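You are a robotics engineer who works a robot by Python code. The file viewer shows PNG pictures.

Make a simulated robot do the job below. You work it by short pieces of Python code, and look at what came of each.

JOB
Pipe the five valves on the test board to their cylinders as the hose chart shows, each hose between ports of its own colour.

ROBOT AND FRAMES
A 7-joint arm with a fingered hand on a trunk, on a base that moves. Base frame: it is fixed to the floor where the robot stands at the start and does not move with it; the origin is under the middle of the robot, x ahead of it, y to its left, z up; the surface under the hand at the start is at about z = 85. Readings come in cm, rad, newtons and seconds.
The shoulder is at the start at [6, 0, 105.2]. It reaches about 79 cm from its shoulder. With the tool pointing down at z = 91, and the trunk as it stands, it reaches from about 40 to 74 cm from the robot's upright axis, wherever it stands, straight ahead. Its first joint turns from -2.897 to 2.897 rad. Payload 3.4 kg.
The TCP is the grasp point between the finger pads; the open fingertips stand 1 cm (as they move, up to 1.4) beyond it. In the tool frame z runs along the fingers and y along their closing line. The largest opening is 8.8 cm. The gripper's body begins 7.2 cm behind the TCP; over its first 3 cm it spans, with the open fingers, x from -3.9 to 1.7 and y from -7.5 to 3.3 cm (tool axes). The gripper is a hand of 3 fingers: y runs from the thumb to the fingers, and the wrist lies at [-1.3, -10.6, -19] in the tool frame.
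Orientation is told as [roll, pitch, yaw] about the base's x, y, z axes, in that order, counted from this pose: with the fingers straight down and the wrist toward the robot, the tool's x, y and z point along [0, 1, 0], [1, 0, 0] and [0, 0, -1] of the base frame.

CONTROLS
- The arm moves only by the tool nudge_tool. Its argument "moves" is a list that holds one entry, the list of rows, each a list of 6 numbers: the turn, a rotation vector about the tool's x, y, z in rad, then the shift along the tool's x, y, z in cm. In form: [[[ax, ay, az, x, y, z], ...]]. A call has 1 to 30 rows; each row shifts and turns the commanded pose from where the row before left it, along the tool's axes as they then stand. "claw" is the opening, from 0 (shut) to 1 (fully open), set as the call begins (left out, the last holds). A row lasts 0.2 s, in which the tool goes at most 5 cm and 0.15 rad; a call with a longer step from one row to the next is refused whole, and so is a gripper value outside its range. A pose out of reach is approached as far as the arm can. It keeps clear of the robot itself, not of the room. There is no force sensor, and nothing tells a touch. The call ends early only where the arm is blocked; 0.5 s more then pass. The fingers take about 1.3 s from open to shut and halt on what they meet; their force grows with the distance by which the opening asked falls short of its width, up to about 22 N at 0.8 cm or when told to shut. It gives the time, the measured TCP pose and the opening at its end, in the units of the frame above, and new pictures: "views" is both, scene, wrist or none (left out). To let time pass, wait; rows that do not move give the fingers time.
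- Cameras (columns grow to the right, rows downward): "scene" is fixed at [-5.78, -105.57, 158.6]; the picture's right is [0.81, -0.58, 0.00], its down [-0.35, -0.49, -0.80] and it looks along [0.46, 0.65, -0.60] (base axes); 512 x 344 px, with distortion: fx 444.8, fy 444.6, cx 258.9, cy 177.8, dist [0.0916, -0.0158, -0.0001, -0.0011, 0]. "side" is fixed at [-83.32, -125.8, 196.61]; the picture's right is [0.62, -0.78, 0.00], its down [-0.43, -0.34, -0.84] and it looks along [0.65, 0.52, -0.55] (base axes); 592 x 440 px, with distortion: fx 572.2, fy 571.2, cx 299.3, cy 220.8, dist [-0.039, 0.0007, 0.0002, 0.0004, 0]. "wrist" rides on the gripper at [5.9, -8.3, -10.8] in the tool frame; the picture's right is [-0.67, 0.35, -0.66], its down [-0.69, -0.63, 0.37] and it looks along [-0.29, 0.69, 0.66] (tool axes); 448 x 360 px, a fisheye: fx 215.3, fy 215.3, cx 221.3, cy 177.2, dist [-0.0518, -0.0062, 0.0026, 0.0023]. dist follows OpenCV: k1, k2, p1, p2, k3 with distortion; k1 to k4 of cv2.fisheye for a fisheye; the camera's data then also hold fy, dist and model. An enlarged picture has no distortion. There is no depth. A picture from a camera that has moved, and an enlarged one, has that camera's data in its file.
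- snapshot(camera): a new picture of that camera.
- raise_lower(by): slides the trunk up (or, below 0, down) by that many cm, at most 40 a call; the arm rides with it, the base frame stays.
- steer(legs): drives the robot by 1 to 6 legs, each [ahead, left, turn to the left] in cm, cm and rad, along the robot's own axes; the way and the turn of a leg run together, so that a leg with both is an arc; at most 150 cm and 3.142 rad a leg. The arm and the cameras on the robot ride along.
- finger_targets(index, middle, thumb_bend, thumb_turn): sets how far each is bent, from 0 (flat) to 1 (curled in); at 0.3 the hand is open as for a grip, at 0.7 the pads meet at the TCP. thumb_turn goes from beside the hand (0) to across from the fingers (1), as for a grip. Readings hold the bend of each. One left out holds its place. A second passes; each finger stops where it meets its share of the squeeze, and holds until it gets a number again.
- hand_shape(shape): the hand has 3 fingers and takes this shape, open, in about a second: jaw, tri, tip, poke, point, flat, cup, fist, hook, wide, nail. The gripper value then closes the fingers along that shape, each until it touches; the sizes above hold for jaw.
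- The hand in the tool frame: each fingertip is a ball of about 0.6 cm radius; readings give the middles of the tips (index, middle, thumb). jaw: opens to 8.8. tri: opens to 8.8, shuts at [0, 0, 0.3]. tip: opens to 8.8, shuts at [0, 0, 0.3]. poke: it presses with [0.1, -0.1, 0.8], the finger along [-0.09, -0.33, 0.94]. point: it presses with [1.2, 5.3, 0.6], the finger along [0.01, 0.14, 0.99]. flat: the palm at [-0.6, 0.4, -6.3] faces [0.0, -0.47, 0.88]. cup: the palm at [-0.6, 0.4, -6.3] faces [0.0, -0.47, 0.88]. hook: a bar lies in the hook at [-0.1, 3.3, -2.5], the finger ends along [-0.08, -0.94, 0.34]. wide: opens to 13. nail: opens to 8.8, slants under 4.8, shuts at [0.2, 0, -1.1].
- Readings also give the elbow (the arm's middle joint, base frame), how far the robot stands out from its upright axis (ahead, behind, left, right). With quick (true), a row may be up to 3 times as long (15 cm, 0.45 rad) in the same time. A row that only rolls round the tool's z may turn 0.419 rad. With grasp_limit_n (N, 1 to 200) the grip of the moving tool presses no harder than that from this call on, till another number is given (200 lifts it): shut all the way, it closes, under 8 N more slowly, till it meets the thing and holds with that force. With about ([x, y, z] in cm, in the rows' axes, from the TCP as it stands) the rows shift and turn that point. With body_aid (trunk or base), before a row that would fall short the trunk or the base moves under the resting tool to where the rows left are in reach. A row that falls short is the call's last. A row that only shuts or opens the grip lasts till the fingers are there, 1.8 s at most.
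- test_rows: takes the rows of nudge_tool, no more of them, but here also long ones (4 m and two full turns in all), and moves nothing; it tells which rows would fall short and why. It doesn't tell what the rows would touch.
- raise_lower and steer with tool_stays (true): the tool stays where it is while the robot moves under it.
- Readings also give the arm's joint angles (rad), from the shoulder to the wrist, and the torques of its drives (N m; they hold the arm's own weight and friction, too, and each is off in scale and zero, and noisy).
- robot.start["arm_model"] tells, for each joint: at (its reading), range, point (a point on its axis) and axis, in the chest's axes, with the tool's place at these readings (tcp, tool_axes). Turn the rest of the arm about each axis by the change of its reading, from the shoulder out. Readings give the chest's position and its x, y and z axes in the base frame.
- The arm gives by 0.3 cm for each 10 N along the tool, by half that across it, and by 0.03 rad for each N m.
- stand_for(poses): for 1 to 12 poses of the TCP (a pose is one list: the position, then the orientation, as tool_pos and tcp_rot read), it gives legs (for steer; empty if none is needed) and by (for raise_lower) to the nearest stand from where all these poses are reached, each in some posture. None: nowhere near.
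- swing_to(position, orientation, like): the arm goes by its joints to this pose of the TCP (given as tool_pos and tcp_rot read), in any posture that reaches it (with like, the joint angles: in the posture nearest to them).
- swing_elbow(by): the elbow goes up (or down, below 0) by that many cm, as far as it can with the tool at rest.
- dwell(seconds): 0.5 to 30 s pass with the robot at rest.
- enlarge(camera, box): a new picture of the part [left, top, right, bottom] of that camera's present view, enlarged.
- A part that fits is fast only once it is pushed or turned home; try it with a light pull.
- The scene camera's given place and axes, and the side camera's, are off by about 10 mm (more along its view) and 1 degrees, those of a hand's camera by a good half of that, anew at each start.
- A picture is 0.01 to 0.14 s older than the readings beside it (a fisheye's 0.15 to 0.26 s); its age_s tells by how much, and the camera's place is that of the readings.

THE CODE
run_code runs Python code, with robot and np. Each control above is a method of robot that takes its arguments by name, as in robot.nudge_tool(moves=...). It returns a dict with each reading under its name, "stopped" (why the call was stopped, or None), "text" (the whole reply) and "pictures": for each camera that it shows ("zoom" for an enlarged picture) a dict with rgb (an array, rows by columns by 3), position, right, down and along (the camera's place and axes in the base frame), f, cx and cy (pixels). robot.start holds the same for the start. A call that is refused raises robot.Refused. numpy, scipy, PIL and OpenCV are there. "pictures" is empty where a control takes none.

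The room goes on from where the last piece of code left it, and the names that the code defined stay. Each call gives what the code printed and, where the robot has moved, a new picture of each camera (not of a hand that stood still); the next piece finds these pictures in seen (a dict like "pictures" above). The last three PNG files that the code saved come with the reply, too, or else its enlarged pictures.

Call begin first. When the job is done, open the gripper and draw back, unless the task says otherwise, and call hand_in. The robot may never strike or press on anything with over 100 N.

Request:
begin()

```text
The code runs in /workdir/runs/start0.
time_s: 0.0
tool_pos: [33.62, -28.41, 113.09]
tcp_rot: [0.0, 0.0, 0.001]
width: 8.75
shape: jaw
bend: [0.3, 0.3, 0.3, 0.97]
fingertips: [[0.45, 4.87, 0.16], [-0.93, 5.0, 0.33], [0.0, -4.98, 0.08]]
joint angles: [0.929, -0.012, -0.117, 1.669, 0.593, 1.194, -1.187]
joint torques: [0.33, -6.56, -0.75, -6.1, 0.66, -0.17, -0.04]
elbow: [7.47, -2.58, 131.25]
trunk travel left (down, up): [-52.5, 6.5]
robot x, y, heading: [0.24, -0.18, -0.001]
stands out: [40.1, 24.5, 23.7, 34.3]
chest position: [0.02, -0.11, 105.08]
chest axes: [[1.0, 0.0, 0.0006], [0.0, 1.0, -0.0001], [-0.0006, 0.0001, 1.0]]
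at 0 s; pictures: scene, wrist, side
```

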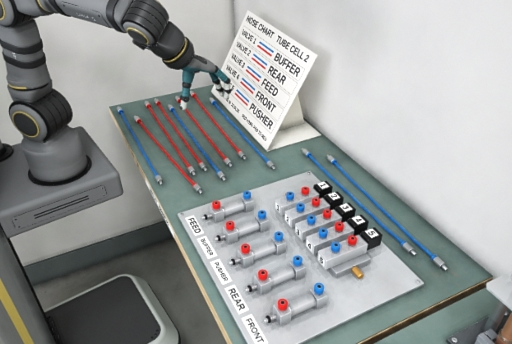

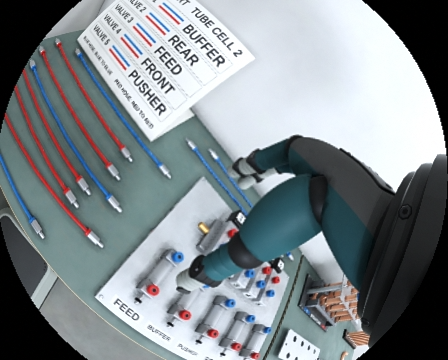

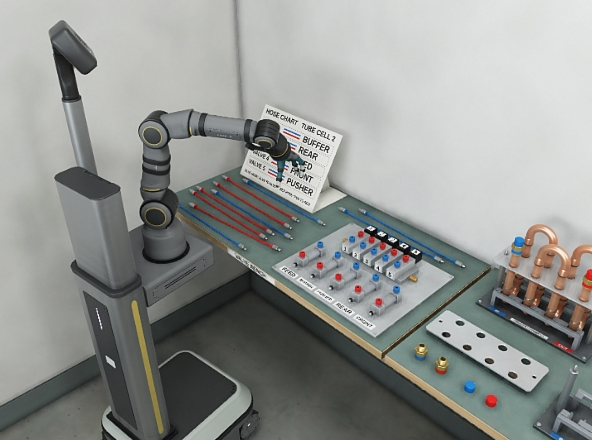

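```python
import json, cv2
from PIL import Image
print({k:(v if k!='pictures' else None) for k,v in robot.start.items()})
def save(p,name,s=1):
    im=Image.fromarray(p['rgb'] if isinstance(p,dict) else p)
    if s!=1: im=im.resize((int(im.width*s),int(im.height*s)),Image.LANCZOS)
    im.save(name)
for k,p in robot.start['pictures'].items():
    print(k,{a:b for a,b in p.items() if a!='rgb'})
r=robot.enlarge(camera='scene',box=[200,0,330,150]); z1=r['pictures']['zoom']; print(z1['rgb'].shape,{a:b for a,b in z1.items() if a!='rgb'})
r=robot.enlarge(camera='scene',box=[170,160,430,344]); z2=r['pictures']['zoom']
r=robot.enlarge(camera='scene',box=[100,80,290,210]); z3=r['pictures']['zoom']
```

```text
{'stopped': None, 'text': 'time_s: 0.0\ntool_pos: [33.62, -28.41, 113.09]\ntcp_rot: [0.0, 0.0, 0.001]\nwidth: 8.75\nshape: jaw\nbend: [0.3, 0.3, 0.3, 0.97]\nfingertips: [[0.45, 4.87, 0.16], [-0.93, 5.0, 0.33], [0.0, -4.98, 0.08]]\njoint angles: [0.929, -0.012, -0.117, 1.669, 0.593, 1.194, -1.187]\njoint torques: [0.33, -6.56, -0.75, -6.1, 0.66, -0.17, -0.04]\nelbow: [7.47, -2.58, 131.25]\ntrunk travel left (down, up): [-52.5, 6.5]\nrobot x, y, heading: [0.24, -0.18, -0.001]\nstands out: [40.1, 24.5, 23.7, 34.3]\nchest position: [0.02, -0.11, 105.08]\nchest axes: [[1.0, 0.0, 0.0006], [0.0, 1.0, -0.0001], [-0.0006, 0.0001, 1.0]]', 'time_s': 0.0, 'tool_pos': [33.62, -28.41, 113.09], 'tcp_rot': [0.0, 0.0, 0.001], 'width': 8.75, 'shape': 'jaw', 'bend': [0.3, 0.3, 0.3, 0.97], 'fingertips': [[0.45, 4.87, 0.16], [-0.93, 5.0, 0.33], [0.0, -4.98, 0.08]], 'joint angles': [0.929, -0.012, -0.117, 1.669, 0.593, 1.194, -1.187], 'joint torques': [0.33, -6.56, -0.75, -6.1, 0.66, -0.17, -0.04], 'elbow': [7.47, -2.58, 131.25], 'trunk travel left (down, up)': [-52.5, 6.5], 'robot x, y, heading':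 [0.24, -0.18, -0.001], 'stands out': [40.1, 24.5, 23.7, 34.3], 'chest position': [0.02, -0.11, 105.08], 'chest axes': [[1.0, 0.0, 0.0006], [0.0, 1.0, -0.0001], [-0.0006, 0.0001, 1.0]], 'pictures': None, 'arm_model': {'at': [0.92799, -0.01257, -0.11729, 1.66819, 0.59289, 1.19293, -1.18682], 'range': [[-2.86234, 2.86234], [-1.46608, 2.05949], [-2.56563, 2.56563], [0.03491, 2.56563], [-2.86234, 2.86234], [-2.00713, 2.00713], [-3.00197, 3.00197]], 'point': [[6.06, -0.01, -15.32], [6.07, -0.01, 0.03], [6.01, 0.06, 7.84], [7.61, -2.72, 26.11], [12.72, -11.54, 28.67], [23.28, -29.75, 26.87], [27.49, -29.75, 21.28]], 'axis': [[-0.0006, 0.0001, -1.0], [0.8004, 0.5995, -0.0004], [-0.0068, 0.0099, 0.9999], [0.8651, 0.5017, 0.001], [0.4999, -0.8619, -0.0854], [0.7409, 0.3745, 0.5576], [0.6013, -0.0001, -0.799]], 'slides': [False, False, False, False, False, False, False], 'tcp': [33.86, -28.48, 7.88], 'tool_axes': [[0.0001, 1.0, 0.0], [1.0, -0.0001, -0.0006], [-0.0006, 0.0, -1.0]]}}
scene {'position': array([  -5.78, -105.57,  158.6 ]), 'right': array([ 0.8134, -0.5818,  0.    ]), 'down': array([-0.35  , -0.4893, -0.7988]), 'along': array([ 0.4647,  0.6497, -0.6015]), 'f': 444.8, 'cx': 258.9, 'cy': 177.8, 'fy': 444.6, 'dist': array([ 0.0916, -0.0158, -0.0001, -0.0011,  0.    ]), 'model': 'radial', 'age_s': 0.055}
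wrist {'position': array([ 25.6 , -22.55, 123.87]), 'right': array([ 0.3474, -0.6705,  0.6555]), 'down': array([-0.6303, -0.6846, -0.3662]), 'along': array([ 0.6944, -0.2859, -0.6604]), 'f': 215.3, 'cx': 221.3, 'cy': 177.2, 'fy': 215.3, 'dist': array([-0.0518, -0.0062,  0.0026,  0.0023]), 'model': 'fisheye', 'age_s': 0.248}
side {'position': array([ -83.32, -125.8 ,  196.61]), 'right': array([ 0.6217, -0.7833,  0.    ]), 'down': array([-0.4309, -0.342 , -0.8351]), 'along': array([ 0.6541,  0.5191, -0.5501]), 'f': 572.2, 'cx': 299.3, 'cy': 220.8, 'fy': 571.2, 'dist': array([-0.039 ,  0.0007,  0.0002,  0.0004,  0.    ]), 'model': 'radial', 'age_s': 0.047}
(346, 512, 3) {'position': array([  -5.78, -105.57,  158.6 ]), 'right': array([ 0.8134, -0.5818,  0.    ]), 'down': array([-0.35  , -0.4893, -0.7988]), 'along': array([ 0.4647,  0.6497, -0.6015]), 'f': 1040.8, 'cx': 241.7, 'cy': 410.3, 'age_s': 0.055}
at 0 s; pictures: 002_zoom.png, 003_zoom.png, 004_zoom.png
```

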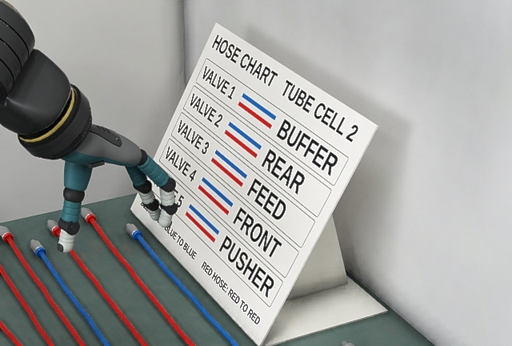

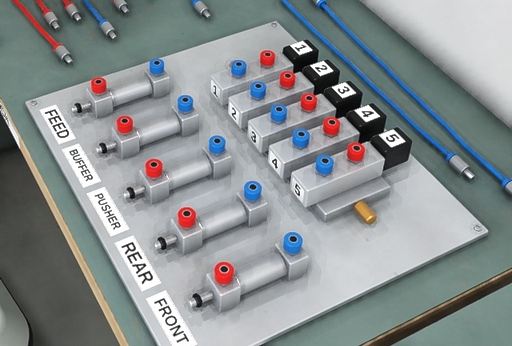

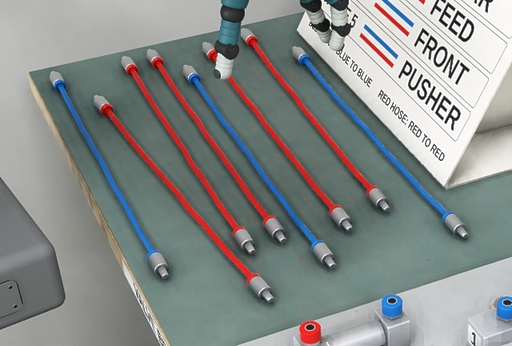

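```python
r=robot.enlarge(camera='scene',box=[150,150,235,207]); z1=r['pictures']['zoom']
r=robot.enlarge(camera='scene',box=[255,250,340,307]); z2=r['pictures']['zoom']
r=robot.enlarge(camera='scene',box=[290,135,460,280]); z3=r['pictures']['zoom']
```

```text
at 0 s; pictures: 005_zoom.png, 006_zoom.png, 007_zoom.png
```

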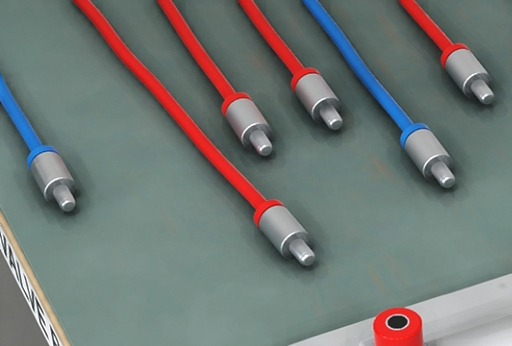

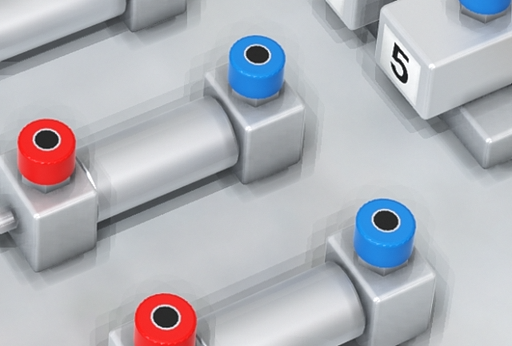

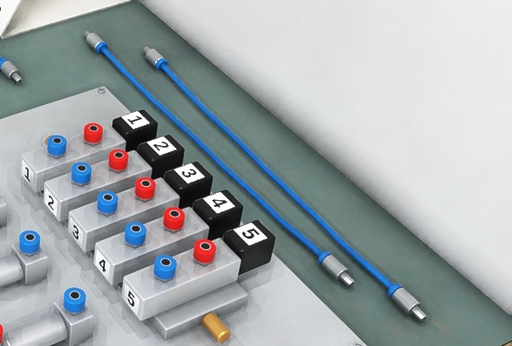

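```python
r=robot.enlarge(camera='side',box=[170,160,340,280]); z4=r['pictures']['zoom']
r=robot.enlarge(camera='side',box=[270,195,480,345]); z5=r['pictures']['zoom']
r=robot.enlarge(camera='wrist',box=[0,100,200,260]); z6=r['pictures']['zoom']
print(z4['rgb'].shape,z6['rgb'].shape)
```

```text
(444, 592, 3) (448, 448, 3)
at 0 s; pictures: 008_zoom.png, 009_zoom.png, 010_zoom.png
```

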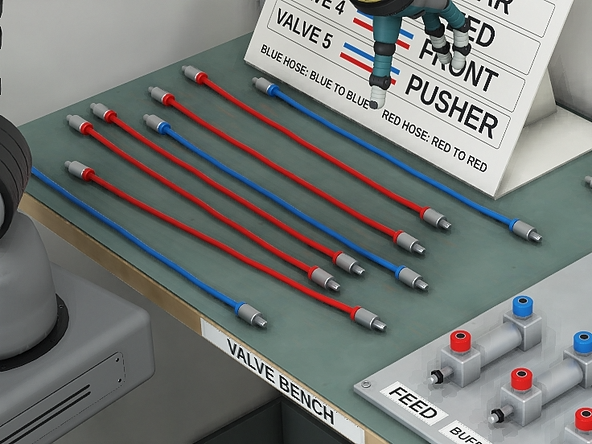

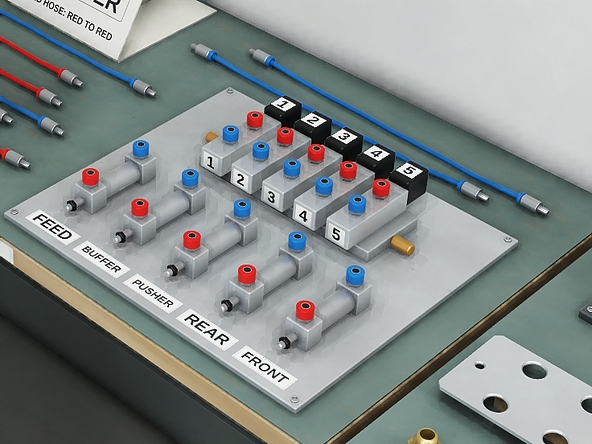

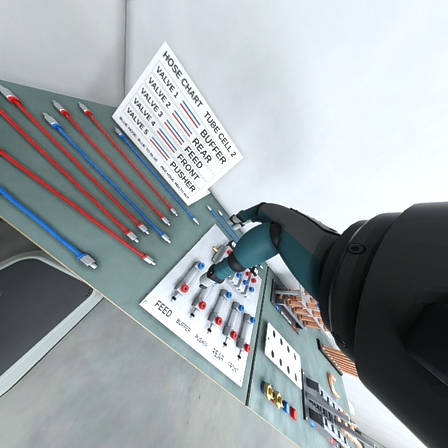

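```python
import time, os
print(os.getcwd(), os.listdir('.'))
from scipy.spatial.transform import Rotation as Rot
from scipy.optimize import least_squares
def camR(p):
    M=np.array([p['right'],p['down'],p['along']],float)
    u,s,vt=np.linalg.svd(M); return u@vt
def ray(p,uv):
    uv=np.array(uv,float).reshape(-1,1,2)
    K=np.array([[p['f'],0,p['cx']],[0,p.get('fy',p['f']),p['cy']],[0,0,1.]])
    m=p.get('model')
    if m=='fisheye': n=cv2.fisheye.undistortPoints(uv,K,np.array(p['dist'],float))
    elif m=='radial': n=cv2.undistortPoints(uv,K,np.array(p['dist'],float))
    else: n=cv2.undistortPoints(uv,K,None)
    n=n.reshape(-1,2); d=np.c_[n,np.ones(len(n))]@camR(p)
    d/=np.linalg.norm(d,axis=1,keepdims=True)
    return d[0] if len(d)==1 else d
def proj(p,X):
    X=np.array(X,float); one=X.ndim==1; X=X.reshape(-1,3)
    c=(X-p['position'])@camR(p).T
    m=p.get('model'); fy=p.get('fy',p['f'])
    if m=='fisheye':
        r=np.hypot(c[:,0],c[:,1])+1e-12; th=np.arctan2(r,c[:,2]); k=p['dist']
        td=th*(1+k[0]*th**2+k[1]*th**4+k[2]*th**6+k[3]*th**8); x=c[:,0]/r*td; y=c[:,1]/r*td
    else:
        x=c[:,0]/c[:,2]; y=c[:,1]/c[:,2]
        if m=='radial':
            k=p['dist']; r2=x*x+y*y; g=1+k[0]*r2+k[1]*r2**2+k[4]*r2**3
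            x,y=x*g+2*k[2]*x*y+k[3]*(r2+2*x*x), y*g+k[2]*(r2+2*y*y)+2*k[3]*x*y
    o=np.c_[p['f']*x+p['cx'],fy*y+p['cy']]
    return o[0] if one else o
def onz(p,uv,z):
    d=ray(p,uv); t=(z-p['position'][2])/d[...,2]
    return p['position']+d*(t[...,None] if d.ndim>1 else t)
def tri(obs):
    A=np.zeros((3,3)); b=np.zeros(3)
    for p,uv in obs:
        d=ray(p,uv); M=np.eye(3)-np.outer(d,d); A+=M; b+=M@p['position']
    X=np.linalg.solve(A,b)
    return X,[float(np.linalg.norm(np.cross(X-p['position'],ray(p,uv)))) for p,uv in obs]
np.set_printoptions(precision=2,suppress=True,linewidth=160)
zs=robot.enlarge(camera='scene',box=[170,160,430,344])['pictures']['zoom']
S={'cr':[(99,82),(124,121),(153,164),(186,213),(224,268)],'cb':[(157,63),(185,101),(217,141),(253,186),(293,238)],'vb':[(238,65),(258,87),(279,110),(301,135),(324,161)],'vr':[(268,55),(288,76),(309,99),(332,123),(356,149)]}
D={'cr':[(90,174),(140,204),(192,236),(247,270),(305,306)],'cb':[(141,145),(190,174),(242,205),(297,237),(355,271)],'vb':[(231,130),(261,147),(292,164),(324,181),(358,200)],'vr':[(255,116),(285,132),(316,149),(348,166),(381,184)]}
for k in S:
    for a,b in zip(S[k],D[k]):
        X,e=tri([(zs,a),(z5,b)]); print(k,X,np.array(e))
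zh=robot.enlarge(camera='scene',box=[100,80,290,210])['pictures']['zoom']
for a,b in [((160,264),(252,315)),((261,289),(369,320)),((245,241),(326,280)),((275,229),(351,264)),((324,254),(413,278)),((342,218),(411,243)),((379,199),(436,219)),((455,224),(526,231))]:
    X,e=tri([(zh,a),(z4,b)]); print('near',X,np.array(e))
for a,b in [((101,102),(77,169)),((128,63),(77,123)),((154,56),(101,111)),((190,72),(154,122)),((209,49),(160,95)),((247,35),(193,73)),((298,53),(264,85))]:
    X,e=tri([(zh,a),(z4,b)]); print('far',X,np.array(e))
print(onz(zh,(57,79),85.7))
for a in [(95,41),(335,268),(153,57),(406,301)]: print(onz(z3,a,85.7))
```

```text
/workdir/runs/start0 ['now.json', '.link', '.new', '.mark', '.shown', 'printed.txt', 'pics']
cr [ 33.2  -33.87  88.07] [1.5 1.5]
cr [ 31.97 -41.83  88.17] [1.41 1.41]
cr [ 31.13 -49.41  87.8 ] [1.35 1.35]
cr [ 30.36 -57.01  87.29] [1.24 1.24]
cr [ 29.78 -64.57  86.55] [1.13 1.13]
cb [ 41.15 -35.25  88.32] [1.51 1.51]
cb [ 40.25 -42.84  87.9 ] [1.35 1.35]
cb [ 39.7  -50.25  87.25] [1.34 1.34]
cb [ 39.21 -57.74  86.56] [1.27 1.27]
cb [ 38.53 -65.44  85.94] [1.13 1.13]
vb [ 48.46 -42.89  89.68] [1.43 1.43]
vb [ 48.38 -47.1   89.06] [1.38 1.38]
vb [ 48.22 -51.4   88.57] [1.32 1.32]
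vb [ 47.85 -55.87  88.26] [1.21 1.21]
vb [ 47.33 -60.5   88.07] [1.24 1.24]
vr [ 53.27 -43.13  89.21] [1.45 1.45]
vr [ 53.02 -47.46  88.81] [1.39 1.39]
vr [ 52.68 -51.89  88.4 ] [1.32 1.32]
vr [ 52.6  -56.23  87.84] [1.24 1.24]
vr [ 52.34 -60.69  87.35] [1.17 1.17]
near [ 27.89 -12.46  84.22] [1.63 1.63]
near [ 34.41 -21.78  84.04] [1.58 1.58]
near [ 36.64 -14.37  84.47] [1.68 1.68]
near [ 39.98 -14.8   84.83] [1.71 1.71]
near [ 42.25 -20.95  84.42] [1.62 1.62]
near [ 46.93 -16.93  84.62] [1.72 1.72]
near [ 52.28 -15.96  84.42] [1.72 1.72]
near [ 56.21 -24.65  84.45] [1.72 1.72]
far [35.44 20.06 85.19] [1.99 1.99]
far [42.17 27.23 85.32] [2.06 2.06]
far [45.72 27.1  85.31] [2.06 2.06]
far [47.64 20.6  85.28] [2. 2.]
far [52.09 24.02 85.67] [2.09 2.09]
far [57.88 24.39 85.88] [2.08 2.08]
far [60.59 15.67 86.1 ] [2.04 2.04]
[34.71 31.73 85.7 ]
[ 69.14 -24.74  85.7 ]
[ 62.48 -67.37  85.7 ]
[ 72.57 -31.47  85.7 ]
[ 64.44 -73.88  85.7 ]
at 0 s; pictures: 011_zoom.png, 012_zoom.png
```

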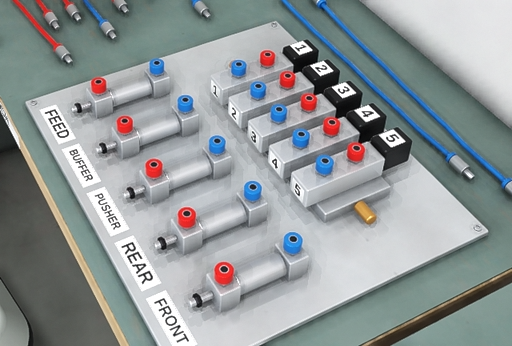

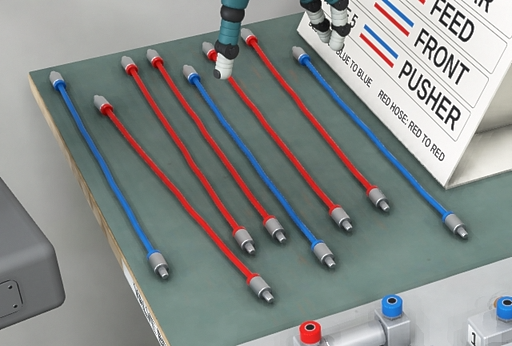

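```python
R0=np.array([[0,1,0],[1,0,0],[0,0,-1.]]).T
def rpy2R(r): return Rot.from_euler('xyz',r).as_matrix()@R0
def R2rpy(R): return Rot.from_matrix(R@R0.T).as_euler('xyz')
ST={'r':robot.start}
def upd(r):
    if 'tool_pos' in r: ST['r']=r
    return r
def pose(r=None):
    r=r or ST['r']; return np.array(r['tool_pos'],float),rpy2R(r['tcp_rot'])
def rv(v): return Rot.from_rotvec(v).as_matrix()
def zoom(cam,box): return robot.enlarge(camera=cam,box=[int(round(b)) for b in box])['pictures']['zoom']
def snap(cam):
    r=robot.snapshot(camera=cam); return r['pictures'][cam]
r=robot.snapshot(camera='wrist'); print(r.keys(), r['text'])
P=robot.start['pictures']
p,R=pose()
for c in ['scene','side','wrist']: print(c,proj(P[c],p))
a=zoom('scene',[150,30,250,115]); b=zoom('side',[245,115,335,190]); c=zoom('wrist',[160,120,340,300])
print({k:v for k,v in c.items() if k!='rgb'})
print(open('now.json').read()[:1500])
```

```text
dict_keys(['stopped', 'text', 'taken', 'pictures']) taken
scene [199.01 107.03]
side [287.44 174.76]
wrist [216.12 220.07]
{'position': array([ 25.6 , -22.55, 123.87]), 'right': array([ 0.35, -0.67,  0.66]), 'down': array([-0.63, -0.68, -0.37]), 'along': array([ 0.69, -0.29, -0.66]), 'f': 410.6, 'cx': 139.9, 'cy': 128.9, 'age_s': 0.248}
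{"scene": "pics/001_scene", "wrist": "pics/001_wrist", "side": "pics/001_side"}
at 0 s; pictures: 014_zoom.png, 015_zoom.png, 016_zoom.png
```

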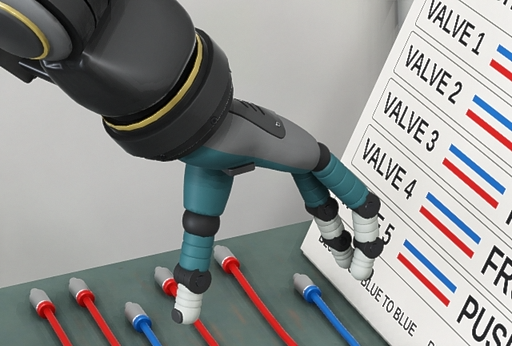

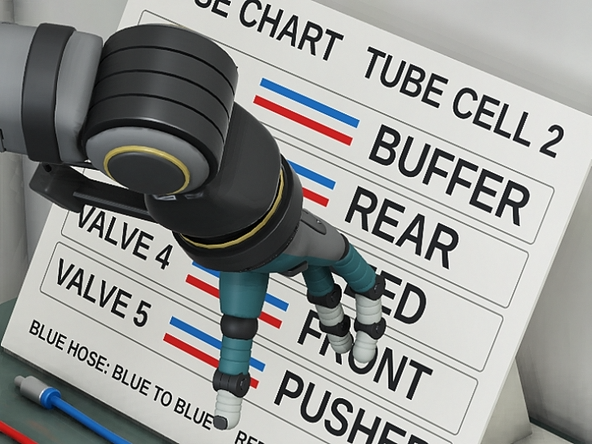

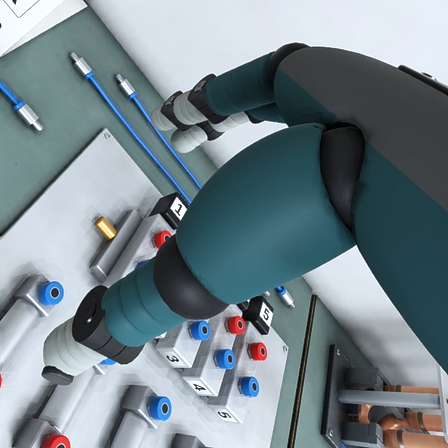

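```python
def rows_between(p0,Ra,p1,Rb,step=3.0,astep=0.12):
    w=Rot.from_matrix(Ra.T@Rb).as_rotvec()
    n=int(max(1,np.ceil(np.linalg.norm(p1-p0)/step-1e-9),np.ceil(np.linalg.norm(w)/astep-1e-9)))
    rows=[];Rc=Ra.copy()
    for i in range(n):
        d=Rc.T@((p1-p0)/n); rows.append([float(x) for x in list(w/n)+list(d)]); Rc=Rc@rv(w/n)
    return rows
def nud(rows,**kw):
    r=robot.nudge_tool(moves=[rows],**kw); upd(r)
    if r['stopped']: print('STOPPED:',r['stopped'])
    return r
def claw(c,**kw): return nud([[0,0,0,0,0,0]],claw=float(c),**kw)
def grid(ims,name,cols=2,s=1):
    ims=[i['rgb'] if isinstance(i,dict) else i for i in ims]
    h=max(i.shape[0] for i in ims); w=max(i.shape[1] for i in ims); rows=(len(ims)+cols-1)//cols
    G=np.zeros((h*rows,w*cols,3),np.uint8)
    for k,i in enumerate(ims): G[(k//cols)*h:(k//cols)*h+i.shape[0],(k%cols)*w:(k%cols)*w+i.shape[1]]=i
    save(G,name,s)
A=[];B=[];C=[]
for sh in ['jaw','tri','tip','nail']:
    upd(robot.hand_shape(shape=sh)); r=claw(0.17)
    print(sh,r['width'],r['bend'],r['fingertips'],r['tool_pos'],r['tcp_rot'])
    A.append(zoom('wrist',[166,165,276,275])); B.append(zoom('scene',[165,55,245,115])); C.append(zoom('side',[255,135,325,190]))
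grid(A,'a.png'); grid(B,'b.png'); grid(C,'c.png')
print(r['text'])
```

```text
jaw 1.38 [0.64, 0.64, 0.64, 1.0] [[0.5, 1.34, 0.35], [-0.87, 1.33, 0.19], [0.02, -1.38, 0.32]] [33.63, -28.45, 113.08] [0.0, -0.002, 0.001]
tri 1.72 [0.64, 0.64, 0.62, 1.0] [[0.73, 1.31, 0.35], [-0.81, 1.3, 0.29], [0.03, -1.32, 0.11]] [33.63, -28.45, 113.08] [0.0, -0.002, 0.001]
tip 1.52 [0.64, 0.93, 0.64, 1.0] [[0.15, 1.22, 0.28], [-0.62, -0.33, -3.98], [0.0, -1.24, 0.13]] [33.63, -28.45, 113.08] [0.0, -0.002, 0.001]
nail 1.53 [0.73, 0.93, 0.5, 1.0] [[0.24, 1.19, -1.13], [-0.62, -0.33, -3.98], [0.19, -1.44, -1.19]] [33.63, -28.45, 113.08] [0.0, -0.002, 0.001]
time_s: 12.3
tool_pos: [33.63, -28.45, 113.08]
tcp_rot: [0.0, -0.002, 0.001]
width: 1.53
shape: nail
bend: [0.73, 0.93, 0.5, 1.0]
fingertips: [[0.24, 1.19, -1.13], [-0.62, -0.33, -3.98], [0.19, -1.44, -1.19]]
joint angles: [0.929, -0.01, -0.119, 1.667, 0.593, 1.192, -1.189]
joint torques: [0.33, -6.52, -0.71, -6.03, 0.6, -0.16, -0.02]
elbow: [7.47, -2.58, 131.25]
joints allow a turn about the tool's z of: [2.793, -1.222]
trunk travel left (down, up): [-52.5, 6.5]
robot x, y, heading: [0.24, -0.18, -0.001]
stands out: [38.6, 24.5, 23.7, 34.3]
chest position: [0.02, -0.11, 105.08]
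chest axes: [[1.0, 0.0, 0.0006], [0.0, 1.0, -0.0001], [-0.0006, 0.0001, 1.0]]
at 12 s; pictures: scene, wrist, side, a.png, b.png, c.png
```

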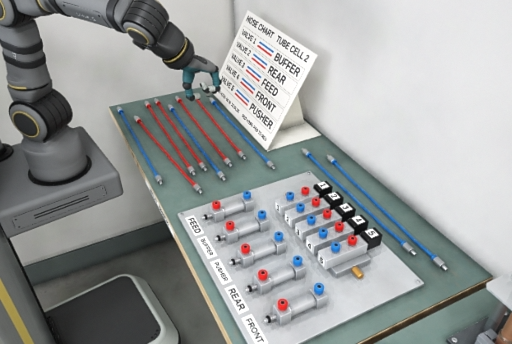

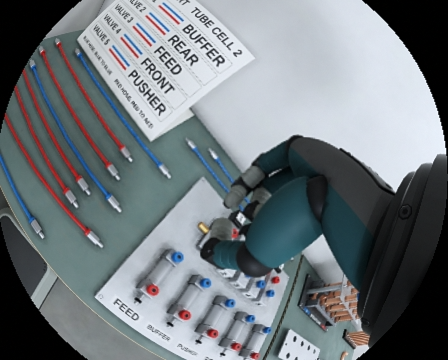

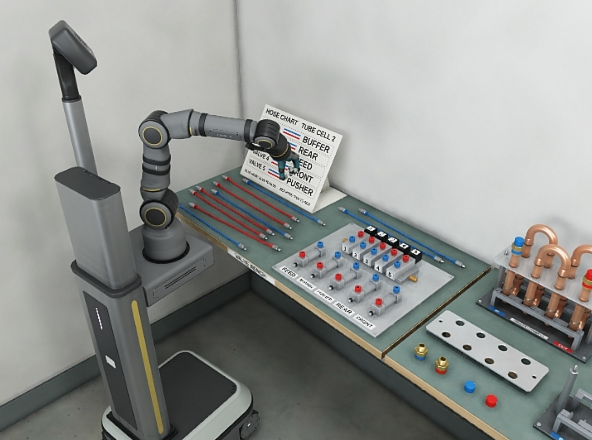

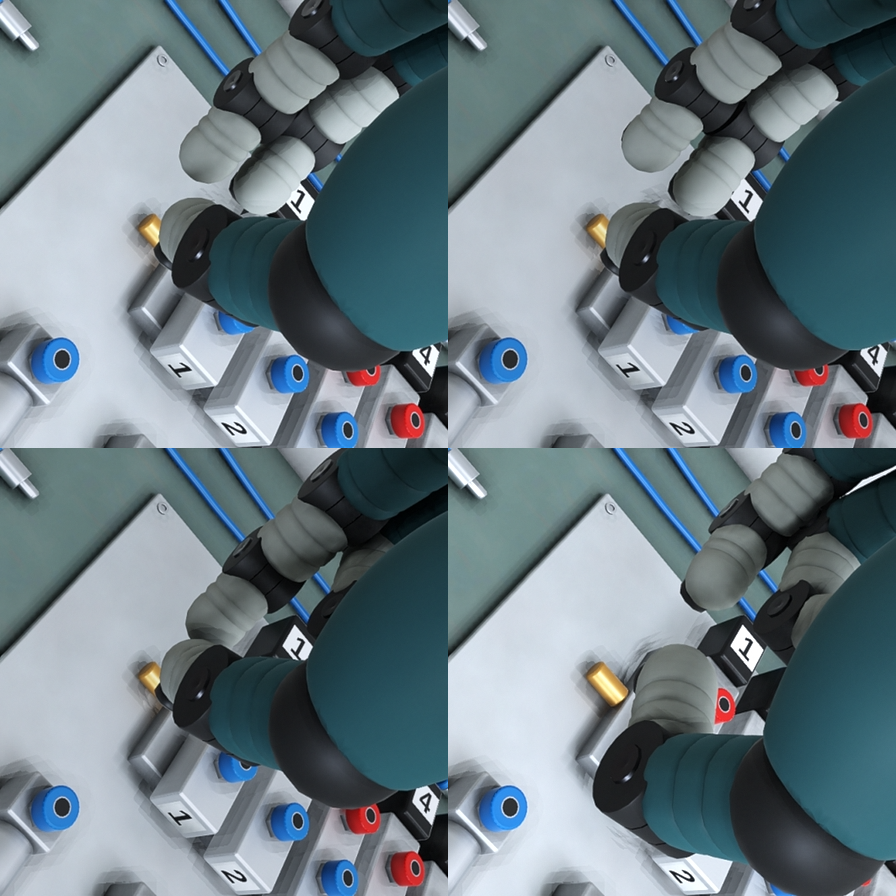

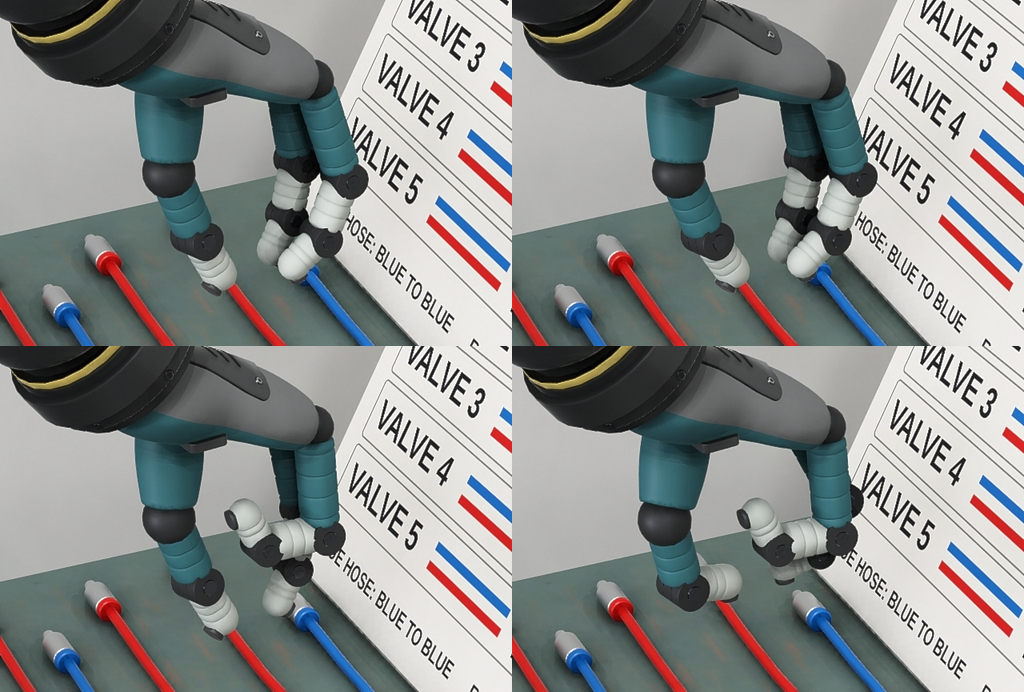

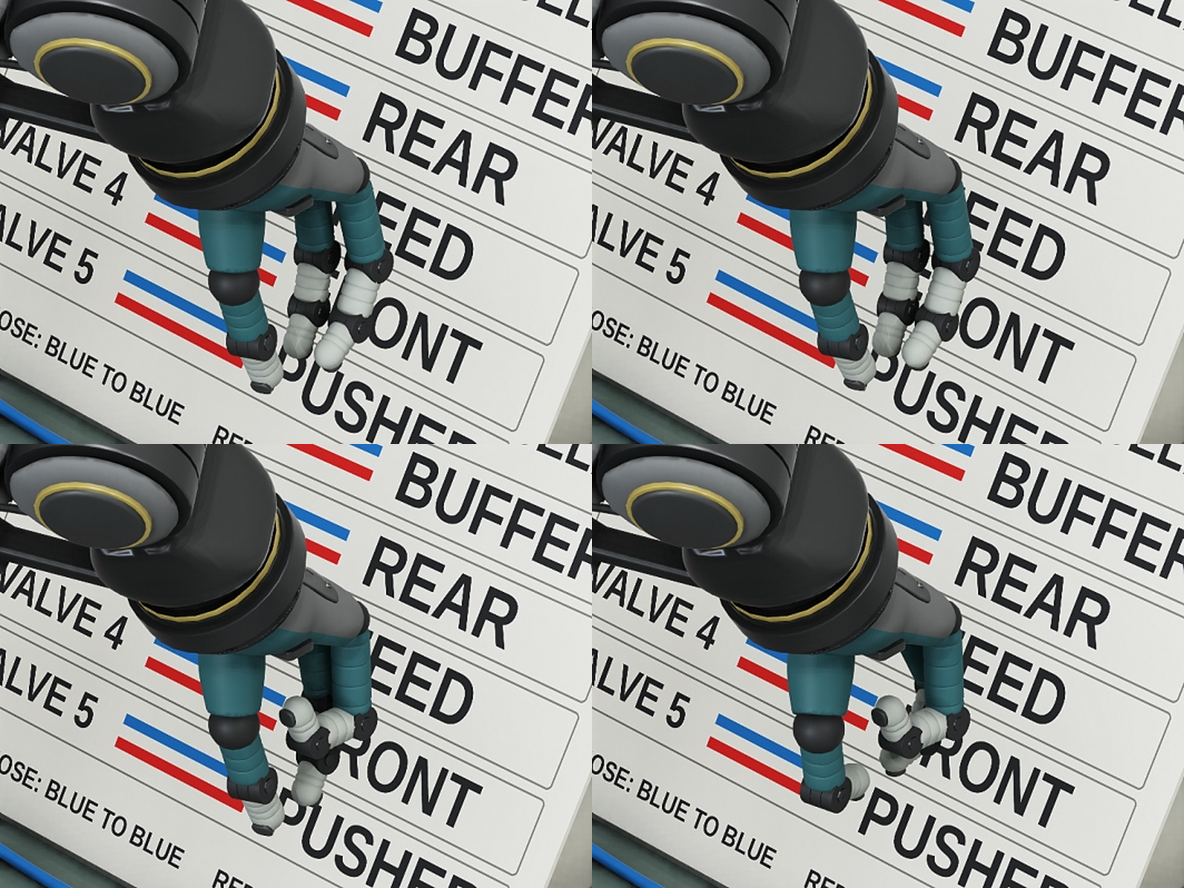

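```python
AM=robot.start['arm_model']
AQ=np.array(AM['at']); AP=np.array(AM['point']); AA=np.array(AM['axis']); AA/=np.linalg.norm(AA,axis=1,keepdims=True); RG=np.array(AM['range'])
ATP=np.array(AM['tcp']); ATR=np.array(AM['tool_axes']).T
def rod(a,t):
    K=np.array([[0,-a[2],a[1]],[a[2],0,-a[0]],[-a[1],a[0],0]]); return np.eye(3)+np.sin(t)*K+(1-np.cos(t))*K@K
def chest(r=None):
    r=r or ST['r']; return np.array(r['chest position']),np.array(r['chest axes']).T
def fk(q,ch=None):
    c,Cr=ch or chest(); R=Cr.copy(); t=c.copy(); pts=[];ax=[]
    for i in range(7):
        pts.append(R@AP[i]+t); ax.append(R@AA[i])
        Ri=rod(AA[i],q[i]-AQ[i]); t=t+R@(AP[i]-Ri@AP[i]); R=R@Ri
    return R@ATP+t,R@ATR,np.array(pts),np.array(ax)
def ik(p,R,q0,ch=None,it=100,marg=0.05):
    q=np.array(q0,float)
    for k in range(it):
        pp,RR,pts,ax=fk(q,ch); e=np.r_[(p-pp)/30,Rot.from_matrix(R@RR.T).as_rotvec()]
        if np.linalg.norm(e)<1e-4: break
        J=np.vstack([np.cross(ax,pp-pts).T/30,ax.T])
        dq=J.T@np.linalg.solve(J@J.T+1e-3*np.eye(6),e); m=np.abs(dq).max()
        if m>0.25: dq*=0.25/m
        q=np.clip(q+dq,RG[:,0]+marg,RG[:,1]-marg)
    return q,np.linalg.norm(e)
print(fk(ST['r']['joint angles'])[0], fk(ST['r']['joint angles'])[2])
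def move(p,R=None,step=3.0,astep=0.12,fix=1,tol=0.05,**kw):
    p0,Ra=pose(); R=Ra if R is None else R; p=np.array(p,float)
    rows=rows_between(p0,Ra,p,R,step,astep)
    for i in range(0,len(rows),30):
        r=nud(rows[i:i+30],**kw)
        if r['stopped']: return r
    for k in range(fix):
        p0,Ra=pose()
        e=np.linalg.norm(p-p0); ea=np.linalg.norm(Rot.from_matrix(Ra.T@R).as_rotvec())
        if e<tol and ea<0.004: break
        if e>1.5 or ea>0.1: print('far off',e,ea,r['text']); break
        r=nud(rows_between(p0,Ra,p,R,step,astep))
    return r
def stat():
    r=ST['r']; print('t',r['time_s'],'p',r['tool_pos'],'rot',r['tcp_rot'],'w',r['width'],'q',r['joint angles'],'el',r['elbow'],'base',r['robot x, y, heading'],'tr',r['trunk travel left (down, up)'])
upd(robot.hand_shape(shape='jaw')); claw(0.1)
r=move([36,-42,108],rpy2R([0,0,-0.5]),fix=0); stat(); print(r['text'])
```

```text
[ 33.83 -28.72 112.93] [[  6.09  -0.12  89.76]
 [  6.09  -0.12 105.11]
 [  6.04  -0.07 112.92]
 [  7.65  -2.89 131.19]
 [ 12.73 -11.72 133.74]
 [ 23.24 -29.96 131.92]
 [ 27.45 -29.97 126.33]]
t 17.6 p [36.11, -42.05, 108.01] rot [-0.006, 0.003, -0.501] w 0.81 q [0.925, 0.346, -0.202, 1.389, 0.52, 0.92, -0.813] el [12.91, -9.93, 128.81] base [0.24, -0.18, -0.001] tr [-52.5, 6.5]
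time_s: 17.6
tool_pos: [36.11, -42.05, 108.01]
tcp_rot: [-0.006, 0.003, -0.501]
width: 0.81
shape: jaw
bend: [0.67, 0.65, 0.67, 1.0]
fingertips: [[0.47, 1.01, 0.34], [-0.96, 1.09, 0.31], [0.02, -1.04, 0.3]]
joint angles: [0.925, 0.346, -0.202, 1.389, 0.52, 0.92, -0.813]
joint torques: [0.34, -10.7, -1.06, -5.88, 0.47, -0.35, -0.05]
elbow: [12.91, -9.93, 128.81]
joints allow a turn about the tool's z of: [2.094, -0.873]
trunk travel left (down, up): [-52.5, 6.5]
robot x, y, heading: [0.24, -0.18, -0.001]
stands out: [39.8, 24.5, 23.7, 45.7]
chest position: [0.04, -0.13, 105.08]
chest axes: [[1.0, 0.0, 0.0005], [0.0, 1.0, 0.0001], [-0.0005, -0.0001, 1.0]]
at 18 s; pictures: scene, wrist, side
```

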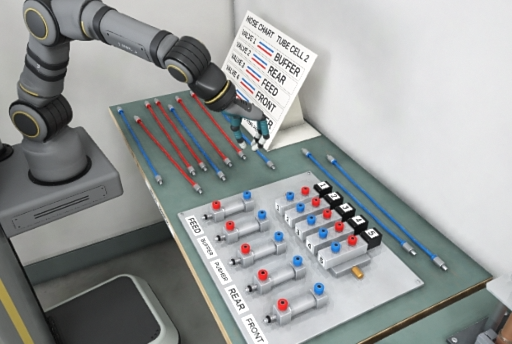

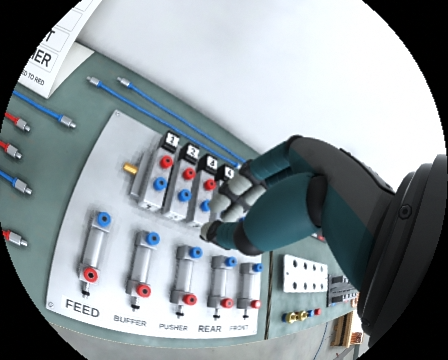

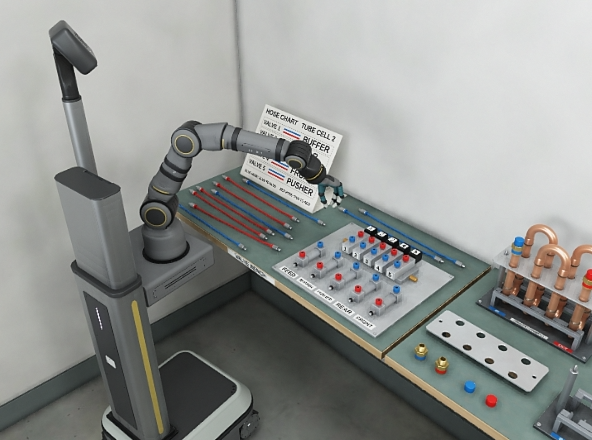

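```python
def colmask(rgb,col):
    r,g,b=[rgb[...,i].astype(int) for i in range(3)]
    if col=='r': return ((r>g+50)&(r>b+50)&(r>1.6*g)).astype(np.uint8)
    return ((b>r+50)&(b>g+20)&(b>1.5*r)).astype(np.uint8)
from scipy import ndimage as ndi
def holes(p):
    rgb=p['rgb']; out=[]
    for col in 'rb':
        m=colmask(rgb,col); 
        cs,hi=cv2.findContours(m,cv2.RETR_CCOMP,cv2.CHAIN_APPROX_NONE)
        if hi is None: continue
        for c,h in zip(cs,hi[0]):
            if h[3]<0 or len(c)<16: continue
            e=cv2.fitEllipse(c); ar=cv2.contourArea(c)
            if ar<25 or abs(ar/(np.pi*e[1][0]*e[1][1]/4)-1)>0.1: continue
            cx,cy=e[0]
            if not(0<=cx<rgb.shape[1] and 0<=cy<rgb.shape[0]): continue
            if rgb[int(round(cy)),int(round(cx))].max()>110: continue
            # subpixel: centroid of the dark disc
            mm=np.zeros(m.shape,np.uint8); cv2.ellipse(mm,((cx,cy),(e[1][0]*0.9,e[1][1]*0.9),e[2]),1,-1)
            g=rgb.astype(float).mean(2); v=g[mm>0]; lo=np.percentile(v,15); hi_=np.percentile(v,97)
            w=np.clip((lo+0.7*(hi_-lo)-g)/(0.4*(hi_-lo)+1e-6),0,1)*mm
            yy,xx=np.mgrid[:m.shape[0],:m.shape[1]]
            out.append((col,np.array([(w*xx).sum()/w.sum(),(w*yy).sum()/w.sum()]),e))
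    return out
z=zoom('wrist',[70,200,170,300]); z2=zoom('wrist',[140,140,230,230])
W0=robot.start['pictures']['wrist']; W1=seen['wrist']
for zz in (z,z2):
  print(zz['f'],zz['cx'],zz['cy'])
  for col,uv,e in holes(zz): print(col,uv,np.array(e[0]),np.array(e[1]),onz(zz,uv,89.5))
print(tri([(W0,(177,257)),(W1,(104,218))]),tri([(W0,(153,289)),(W1,(90,274))]))
grid([z,z2],'a.png')
```

```text
531.1 577.9 -39.6
r [352.07 298.09] [352.05 298.06] [19.88 26.01] [ 29.61 -44.3   89.5 ]
r [154.   279.05] [153.99 279.05] [24.7  34.71] [ 30.73 -36.29  89.5 ]
b [400.1  122.84] [400.16 122.82] [16.65 17.99] [ 37.82 -45.45  89.5 ]
b [244.95  78.91] [244.9   78.92] [19.93 23.44] [ 38.93 -37.44  89.5 ]
990.8 406.9 183.5
r [363.89 214.08] [363.91 214.14] [17.83 24.55] [ 50.36 -56.44  89.5 ]
r [266.19 163.46] [266.07 163.38] [19.65 26.39] [ 51.03 -51.45  89.5 ]
r [154.81 105.75] [154.74 105.67] [21.75 28.73] [ 51.71 -46.46  89.5 ]
b [245.5  264.39] [245.48 264.4 ] [21.59 27.21] [ 46.51 -50.81  89.5 ]
b [124.44 210.02] [124.46 210.08] [24.7  29.61] [ 47.18 -45.83  89.5 ]
(array([ 38.99, -37.43,  89.29]), [0.09713960726575499, 0.09713960726576418]) (array([ 30.93, -36.07,  90.27]), [0.01793046496904494, 0.017930464969049466])
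at 18 s; pictures: a.png
```

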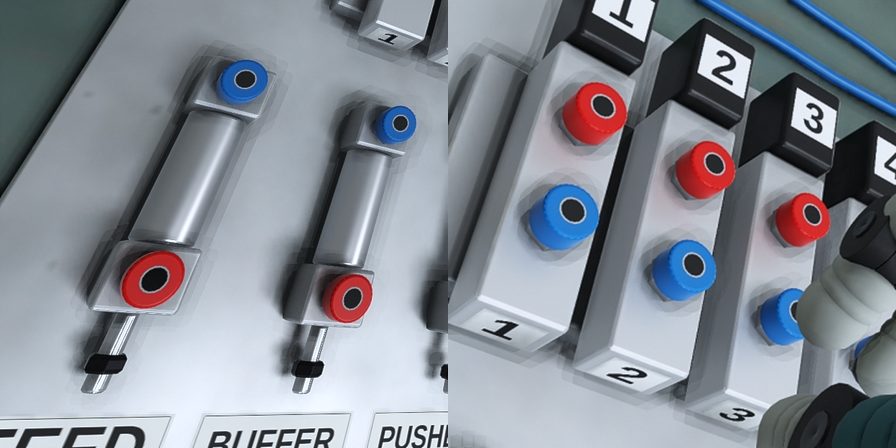

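```python
PORT={}
for i in range(5):
    PORT['cr%d'%(i+1)]=np.array([30.8,-36.2,90])+i*np.array([-1.12,-7.9,0])
    PORT['cb%d'%(i+1)]=np.array([38.9,-37.4,90])+i*np.array([-1.12,-7.9,0])
    PORT['vb%d'%(i+1)]=np.array([46.3,-45.3,91])+i*np.array([-0.66,-4.7,0])
    PORT['vr%d'%(i+1)]=np.array([50.7,-45.9,91])+i*np.array([-0.66,-4.7,0])
OBS=[]; VIEWS=[]
def collect(cam='wrist',half=40,corr=None,keys=None,tol=1.8):
    p=snap(cam); pc=corr(p) if corr else p
    H,W=p['rgb'].shape[:2]
    vid=len(VIEWS); VIEWS.append({'cam':cam,'pos':np.array(p['position']),'R':camR(p),'r':{k:v for k,v in ST['r'].items() if k!='pictures'}})
    todo={k:proj(pc,v) for k,v in PORT.items() if keys is None or k in keys}
    todo={k:u for k,u in todo.items() if 10<u[0]<W-10 and 10<u[1]<H-10 and (cam!='wrist' or np.hypot(u[0]-221,u[1]-177)<190)}
    got={}
    while todo:
        k=next(iter(todo)); near=[u for u in todo.values() if np.abs(u-todo[k]).max()<half*1.1]
        c=(np.min(near,0)+np.max(near,0))/2
        if np.abs(c-todo[k]).max()>half*0.7: c=todo[k]
        c=np.clip(c,half,[W-half,H-half])
        z=zoom(cam,[c[0]-half,c[1]-half,c[0]+half,c[1]+half]); zc=corr(z) if corr else z
        for col,uv,e in holes(z):
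            d=ray(zc,uv)
            ds={kk:np.linalg.norm(np.cross(v-zc['position'],d)) for kk,v in PORT.items() if kk[1]==col}
            kk=min(ds,key=ds.get)
            if ds[kk]<tol and kk not in got: got[kk]=camR(z)@ray(z,uv)
        for kk in [kk for kk,u in todo.items() if np.abs(u-c).max()<half*0.72 or kk==k or kk in got]: todo.pop(kk,None)
    for kk,d in got.items(): OBS.append((vid,kk,d))
    return sorted(got)
t0=time.time()
print(collect(),time.time()-t0)
for p,rp in [([36,-52,106],[0,0,-0.5]),([44,-50,104],[0,0.25,-0.8]),([42,-48,104],[0,0.3,0.0]),([34,-58,104],[0,0.3,-0.9])]:
    r=move(p,rpy2R(rp),fix=0); stat(); upd(robot.dwell(seconds=0.5)); print(collect())
print(time.time()-t0)
```

```text
['cb1', 'cb2', 'cb3', 'cb4', 'cb5', 'cr1', 'cr2', 'cr3', 'cr4', 'vb1', 'vb2', 'vr1', 'vr2', 'vr3'] 5.632808446884155
t 19.0 p [36.05, -51.89, 106.0] rot [0.005, 0.003, -0.501] w 0.81 q [1.091, 0.812, -0.195, 0.737, 0.597, 1.138, -0.817] el [15.0, -18.88, 120.86] base [0.24, -0.18, -0.001] tr [-52.5, 6.5]
['cb1', 'cb2', 'cb3', 'cb4', 'cb5', 'cr1', 'cr2', 'cr3', 'cr4', 'cr5', 'vb1', 'vb2', 'vb3', 'vb4', 'vr1', 'vr2', 'vr3', 'vr4', 'vr5']
t 20.4 p [39.87, -50.81, 104.96] rot [0.011, 0.117, -0.644] w 0.81 q [1.023, 1.098, -0.288, 0.225, 0.496, 1.351, -0.436] el [18.01, -21.45, 113.87] base [0.24, -0.18, -0.001] tr [-52.5, 6.5]
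['cb1', 'cb2', 'cb3', 'cb4', 'cb5', 'cr1', 'cr2', 'cr4', 'cr5', 'vb1', 'vb2', 'vb3', 'vb4', 'vr1', 'vr2', 'vr3', 'vr4']
t 21.6 p [39.79, -50.94, 104.83] rot [0.009, 0.122, -0.634] w 0.81 q [1.021, 1.093, -0.286, 0.239, 0.496, 1.351, -0.449] el [18.07, -21.51, 114.1] base [0.24, -0.18, -0.001] tr [-52.5, 6.5]
['cb1', 'cb2', 'cb3', 'cb4', 'cb5', 'cr1', 'cr2', 'cr4', 'cr5', 'vb1', 'vb2', 'vb3', 'vb4', 'vr1', 'vr2', 'vr3', 'vr4']
t 22.6 p [39.75, -50.83, 104.8] rot [0.011, 0.126, -0.636] w 0.81 q [1.031, 1.115, -0.255, 0.201, 0.466, 1.363, -0.438] el [17.98, -22.11, 113.91] base [0.24, -0.18, -0.001] tr [-52.5, 6.5]
['cb1', 'cb2', 'cb3', 'cb4', 'cb5', 'cr1', 'cr2', 'cr4', 'cr5', 'vb1', 'vb2', 'vb3', 'vr1', 'vr2', 'vr3', 'vr4']
34.10504364967346
at 23 s; pictures: scene, wrist, side, 090_zoom.png, 091_zoom.png, 092_zoom.png
```

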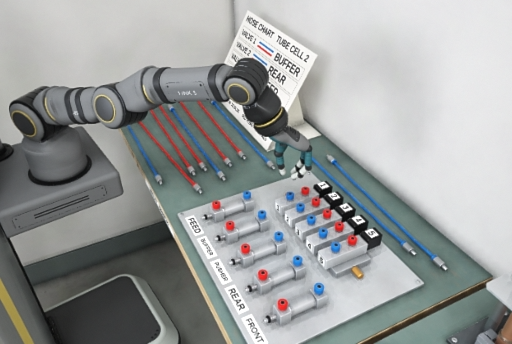

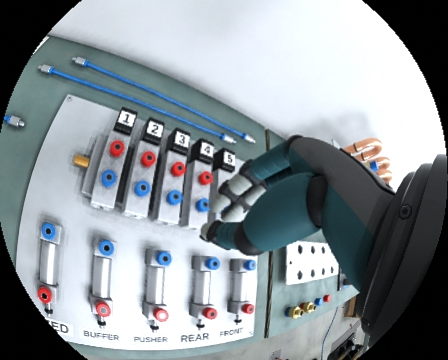

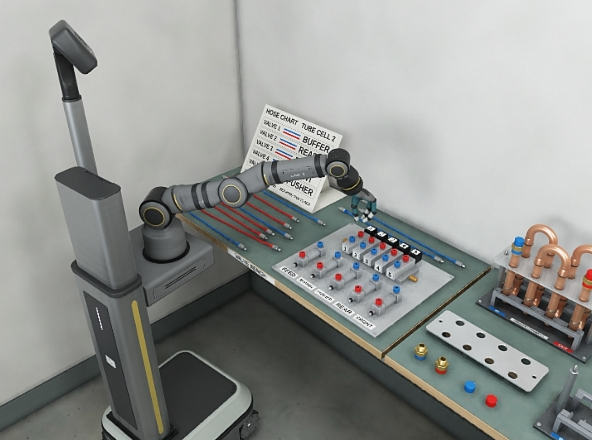

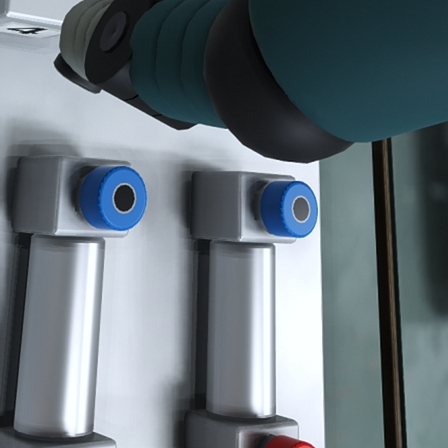

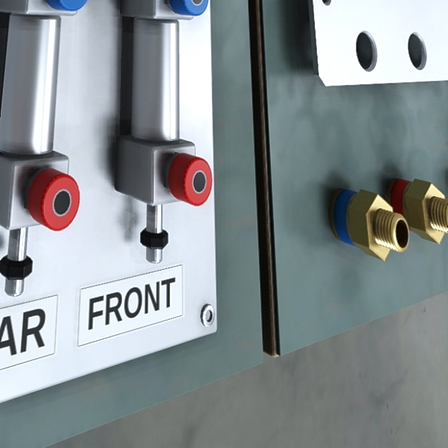

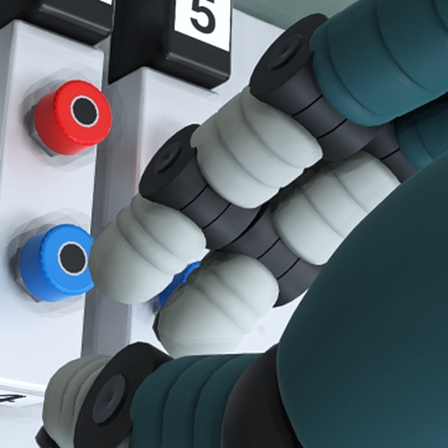

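```python
def wristpt(p,R): return p+R@np.array([-1.3,-10.6,-19])
def shoulder(): c,Cr=chest(); return c+Cr@np.array([6.07,0,0.03])
def reach(p,R): return np.linalg.norm(wristpt(np.array(p,float),R)-shoulder())
def Rb(phi,tau):
    "insertion pose: fingers point to azimuth phi (deg), tau below the horizontal; tool x down"
    f=np.radians(phi); t=np.radians(tau); h=np.array([np.cos(f),np.sin(f),0]); dn=np.array([0,0,-1.])
    z=h*np.cos(t)+dn*np.sin(t); x=dn*np.cos(t)-h*np.sin(t); return np.c_[x,np.cross(z,x),z]
print(reach(*pose()))
L=[([36,-45,106],rpy2R([0,0,-0.9])),([40,-42,104],rpy2R([0,-0.25,-0.6])),([42,-42,104],rpy2R([-0.3,0,-0.3])),([40,-48,104],Rb(-90,55)),([44,-50,103],Rb(-100,35))]
for p,R in L: print(reach(p,R))
for p,R in L:
    if reach(p,R)>56: continue
    r=move(p,R,fix=0); stat(); upd(robot.dwell(seconds=0.5)); print(collect())
save(snap('wrist'),'a.png')
```

```text
57.42259497438724
47.83726610941992
42.87165590394779
47.21611733948494
47.12691988216306
46.01602892392858
t 24.5 p [35.76, -44.89, 106.11] rot [0.002, -0.005, -0.896] w 0.81 q [0.714, 0.386, -0.421, 1.422, 0.379, 0.742, -0.358] el [14.96, -9.4, 128.16] base [0.24, -0.18, -0.001] tr [-52.5, 6.5]
['cb1', 'cb2', 'cb3', 'cr1', 'cr2', 'cr3', 'cr4', 'vb1', 'vb2', 'vb3', 'vb4', 'vb5', 'vr1', 'vr2', 'vr3', 'vr4', 'vr5']
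t 26.4 p [40.18, -42.04, 103.96] rot [0.0, -0.251, -0.603] w 0.81 q [0.937, 0.291, -0.096, 1.695, 0.887, 0.452, -1.089] el [11.96, -8.75, 129.08] base [0.24, -0.18, -0.001] tr [-52.5, 6.5]
['cb1', 'cb2', 'cb3', 'cb4', 'cb5', 'cr2', 'cr3', 'vb1', 'vb2', 'vr1', 'vr2', 'vr3']
t 28.1 p [42.05, -42.04, 103.9] rot [-0.302, 0.0, -0.294] w 0.81 q [0.738, 0.41, -0.22, 1.449, 0.408, 0.639, -0.96] el [15.26, -9.63, 127.34] base [0.24, -0.18, -0.001] tr [-52.5, 6.5]
['cb1', 'cb2', 'cb3', 'cb4', 'cb5', 'cr2', 'cr3', 'vb1', 'vb2', 'vb4', 'vb5', 'vr1', 'vr2', 'vr3']
t 29.9 p [39.89, -47.94, 103.95] rot [-0.611, -0.001, 0.002] w 0.81 q [1.028, 0.438, 0.009, 1.468, 0.614, 0.492, -1.669] el [13.12, -11.76, 127.42] base [0.24, -0.18, -0.001] tr [-52.5, 6.5]
['cb1', 'cb2', 'cb3', 'cb4', 'cb5', 'cr2', 'cr3', 'vb1', 'vb2', 'vb3', 'vb4', 'vb5', 'vr1', 'vr2', 'vr3', 'vr4', 'vr5']
t 31.6 p [44.16, -49.93, 103.14] rot [-0.958, 0.002, -0.174] w 0.81 q [0.496, 0.564, -0.459, 1.515, 0.4, 0.035, -1.307] el [20.0, -9.16, 125.56] base [0.24, -0.18, -0.001] tr [-52.5, 6.5]
['cb3', 'cb5', 'cr5', 'vb1', 'vb2', 'vb3', 'vb4', 'vb5', 'vr1', 'vr2', 'vr3', 'vr4', 'vr5']
at 32 s; pictures: scene, wrist, side, a.png
```

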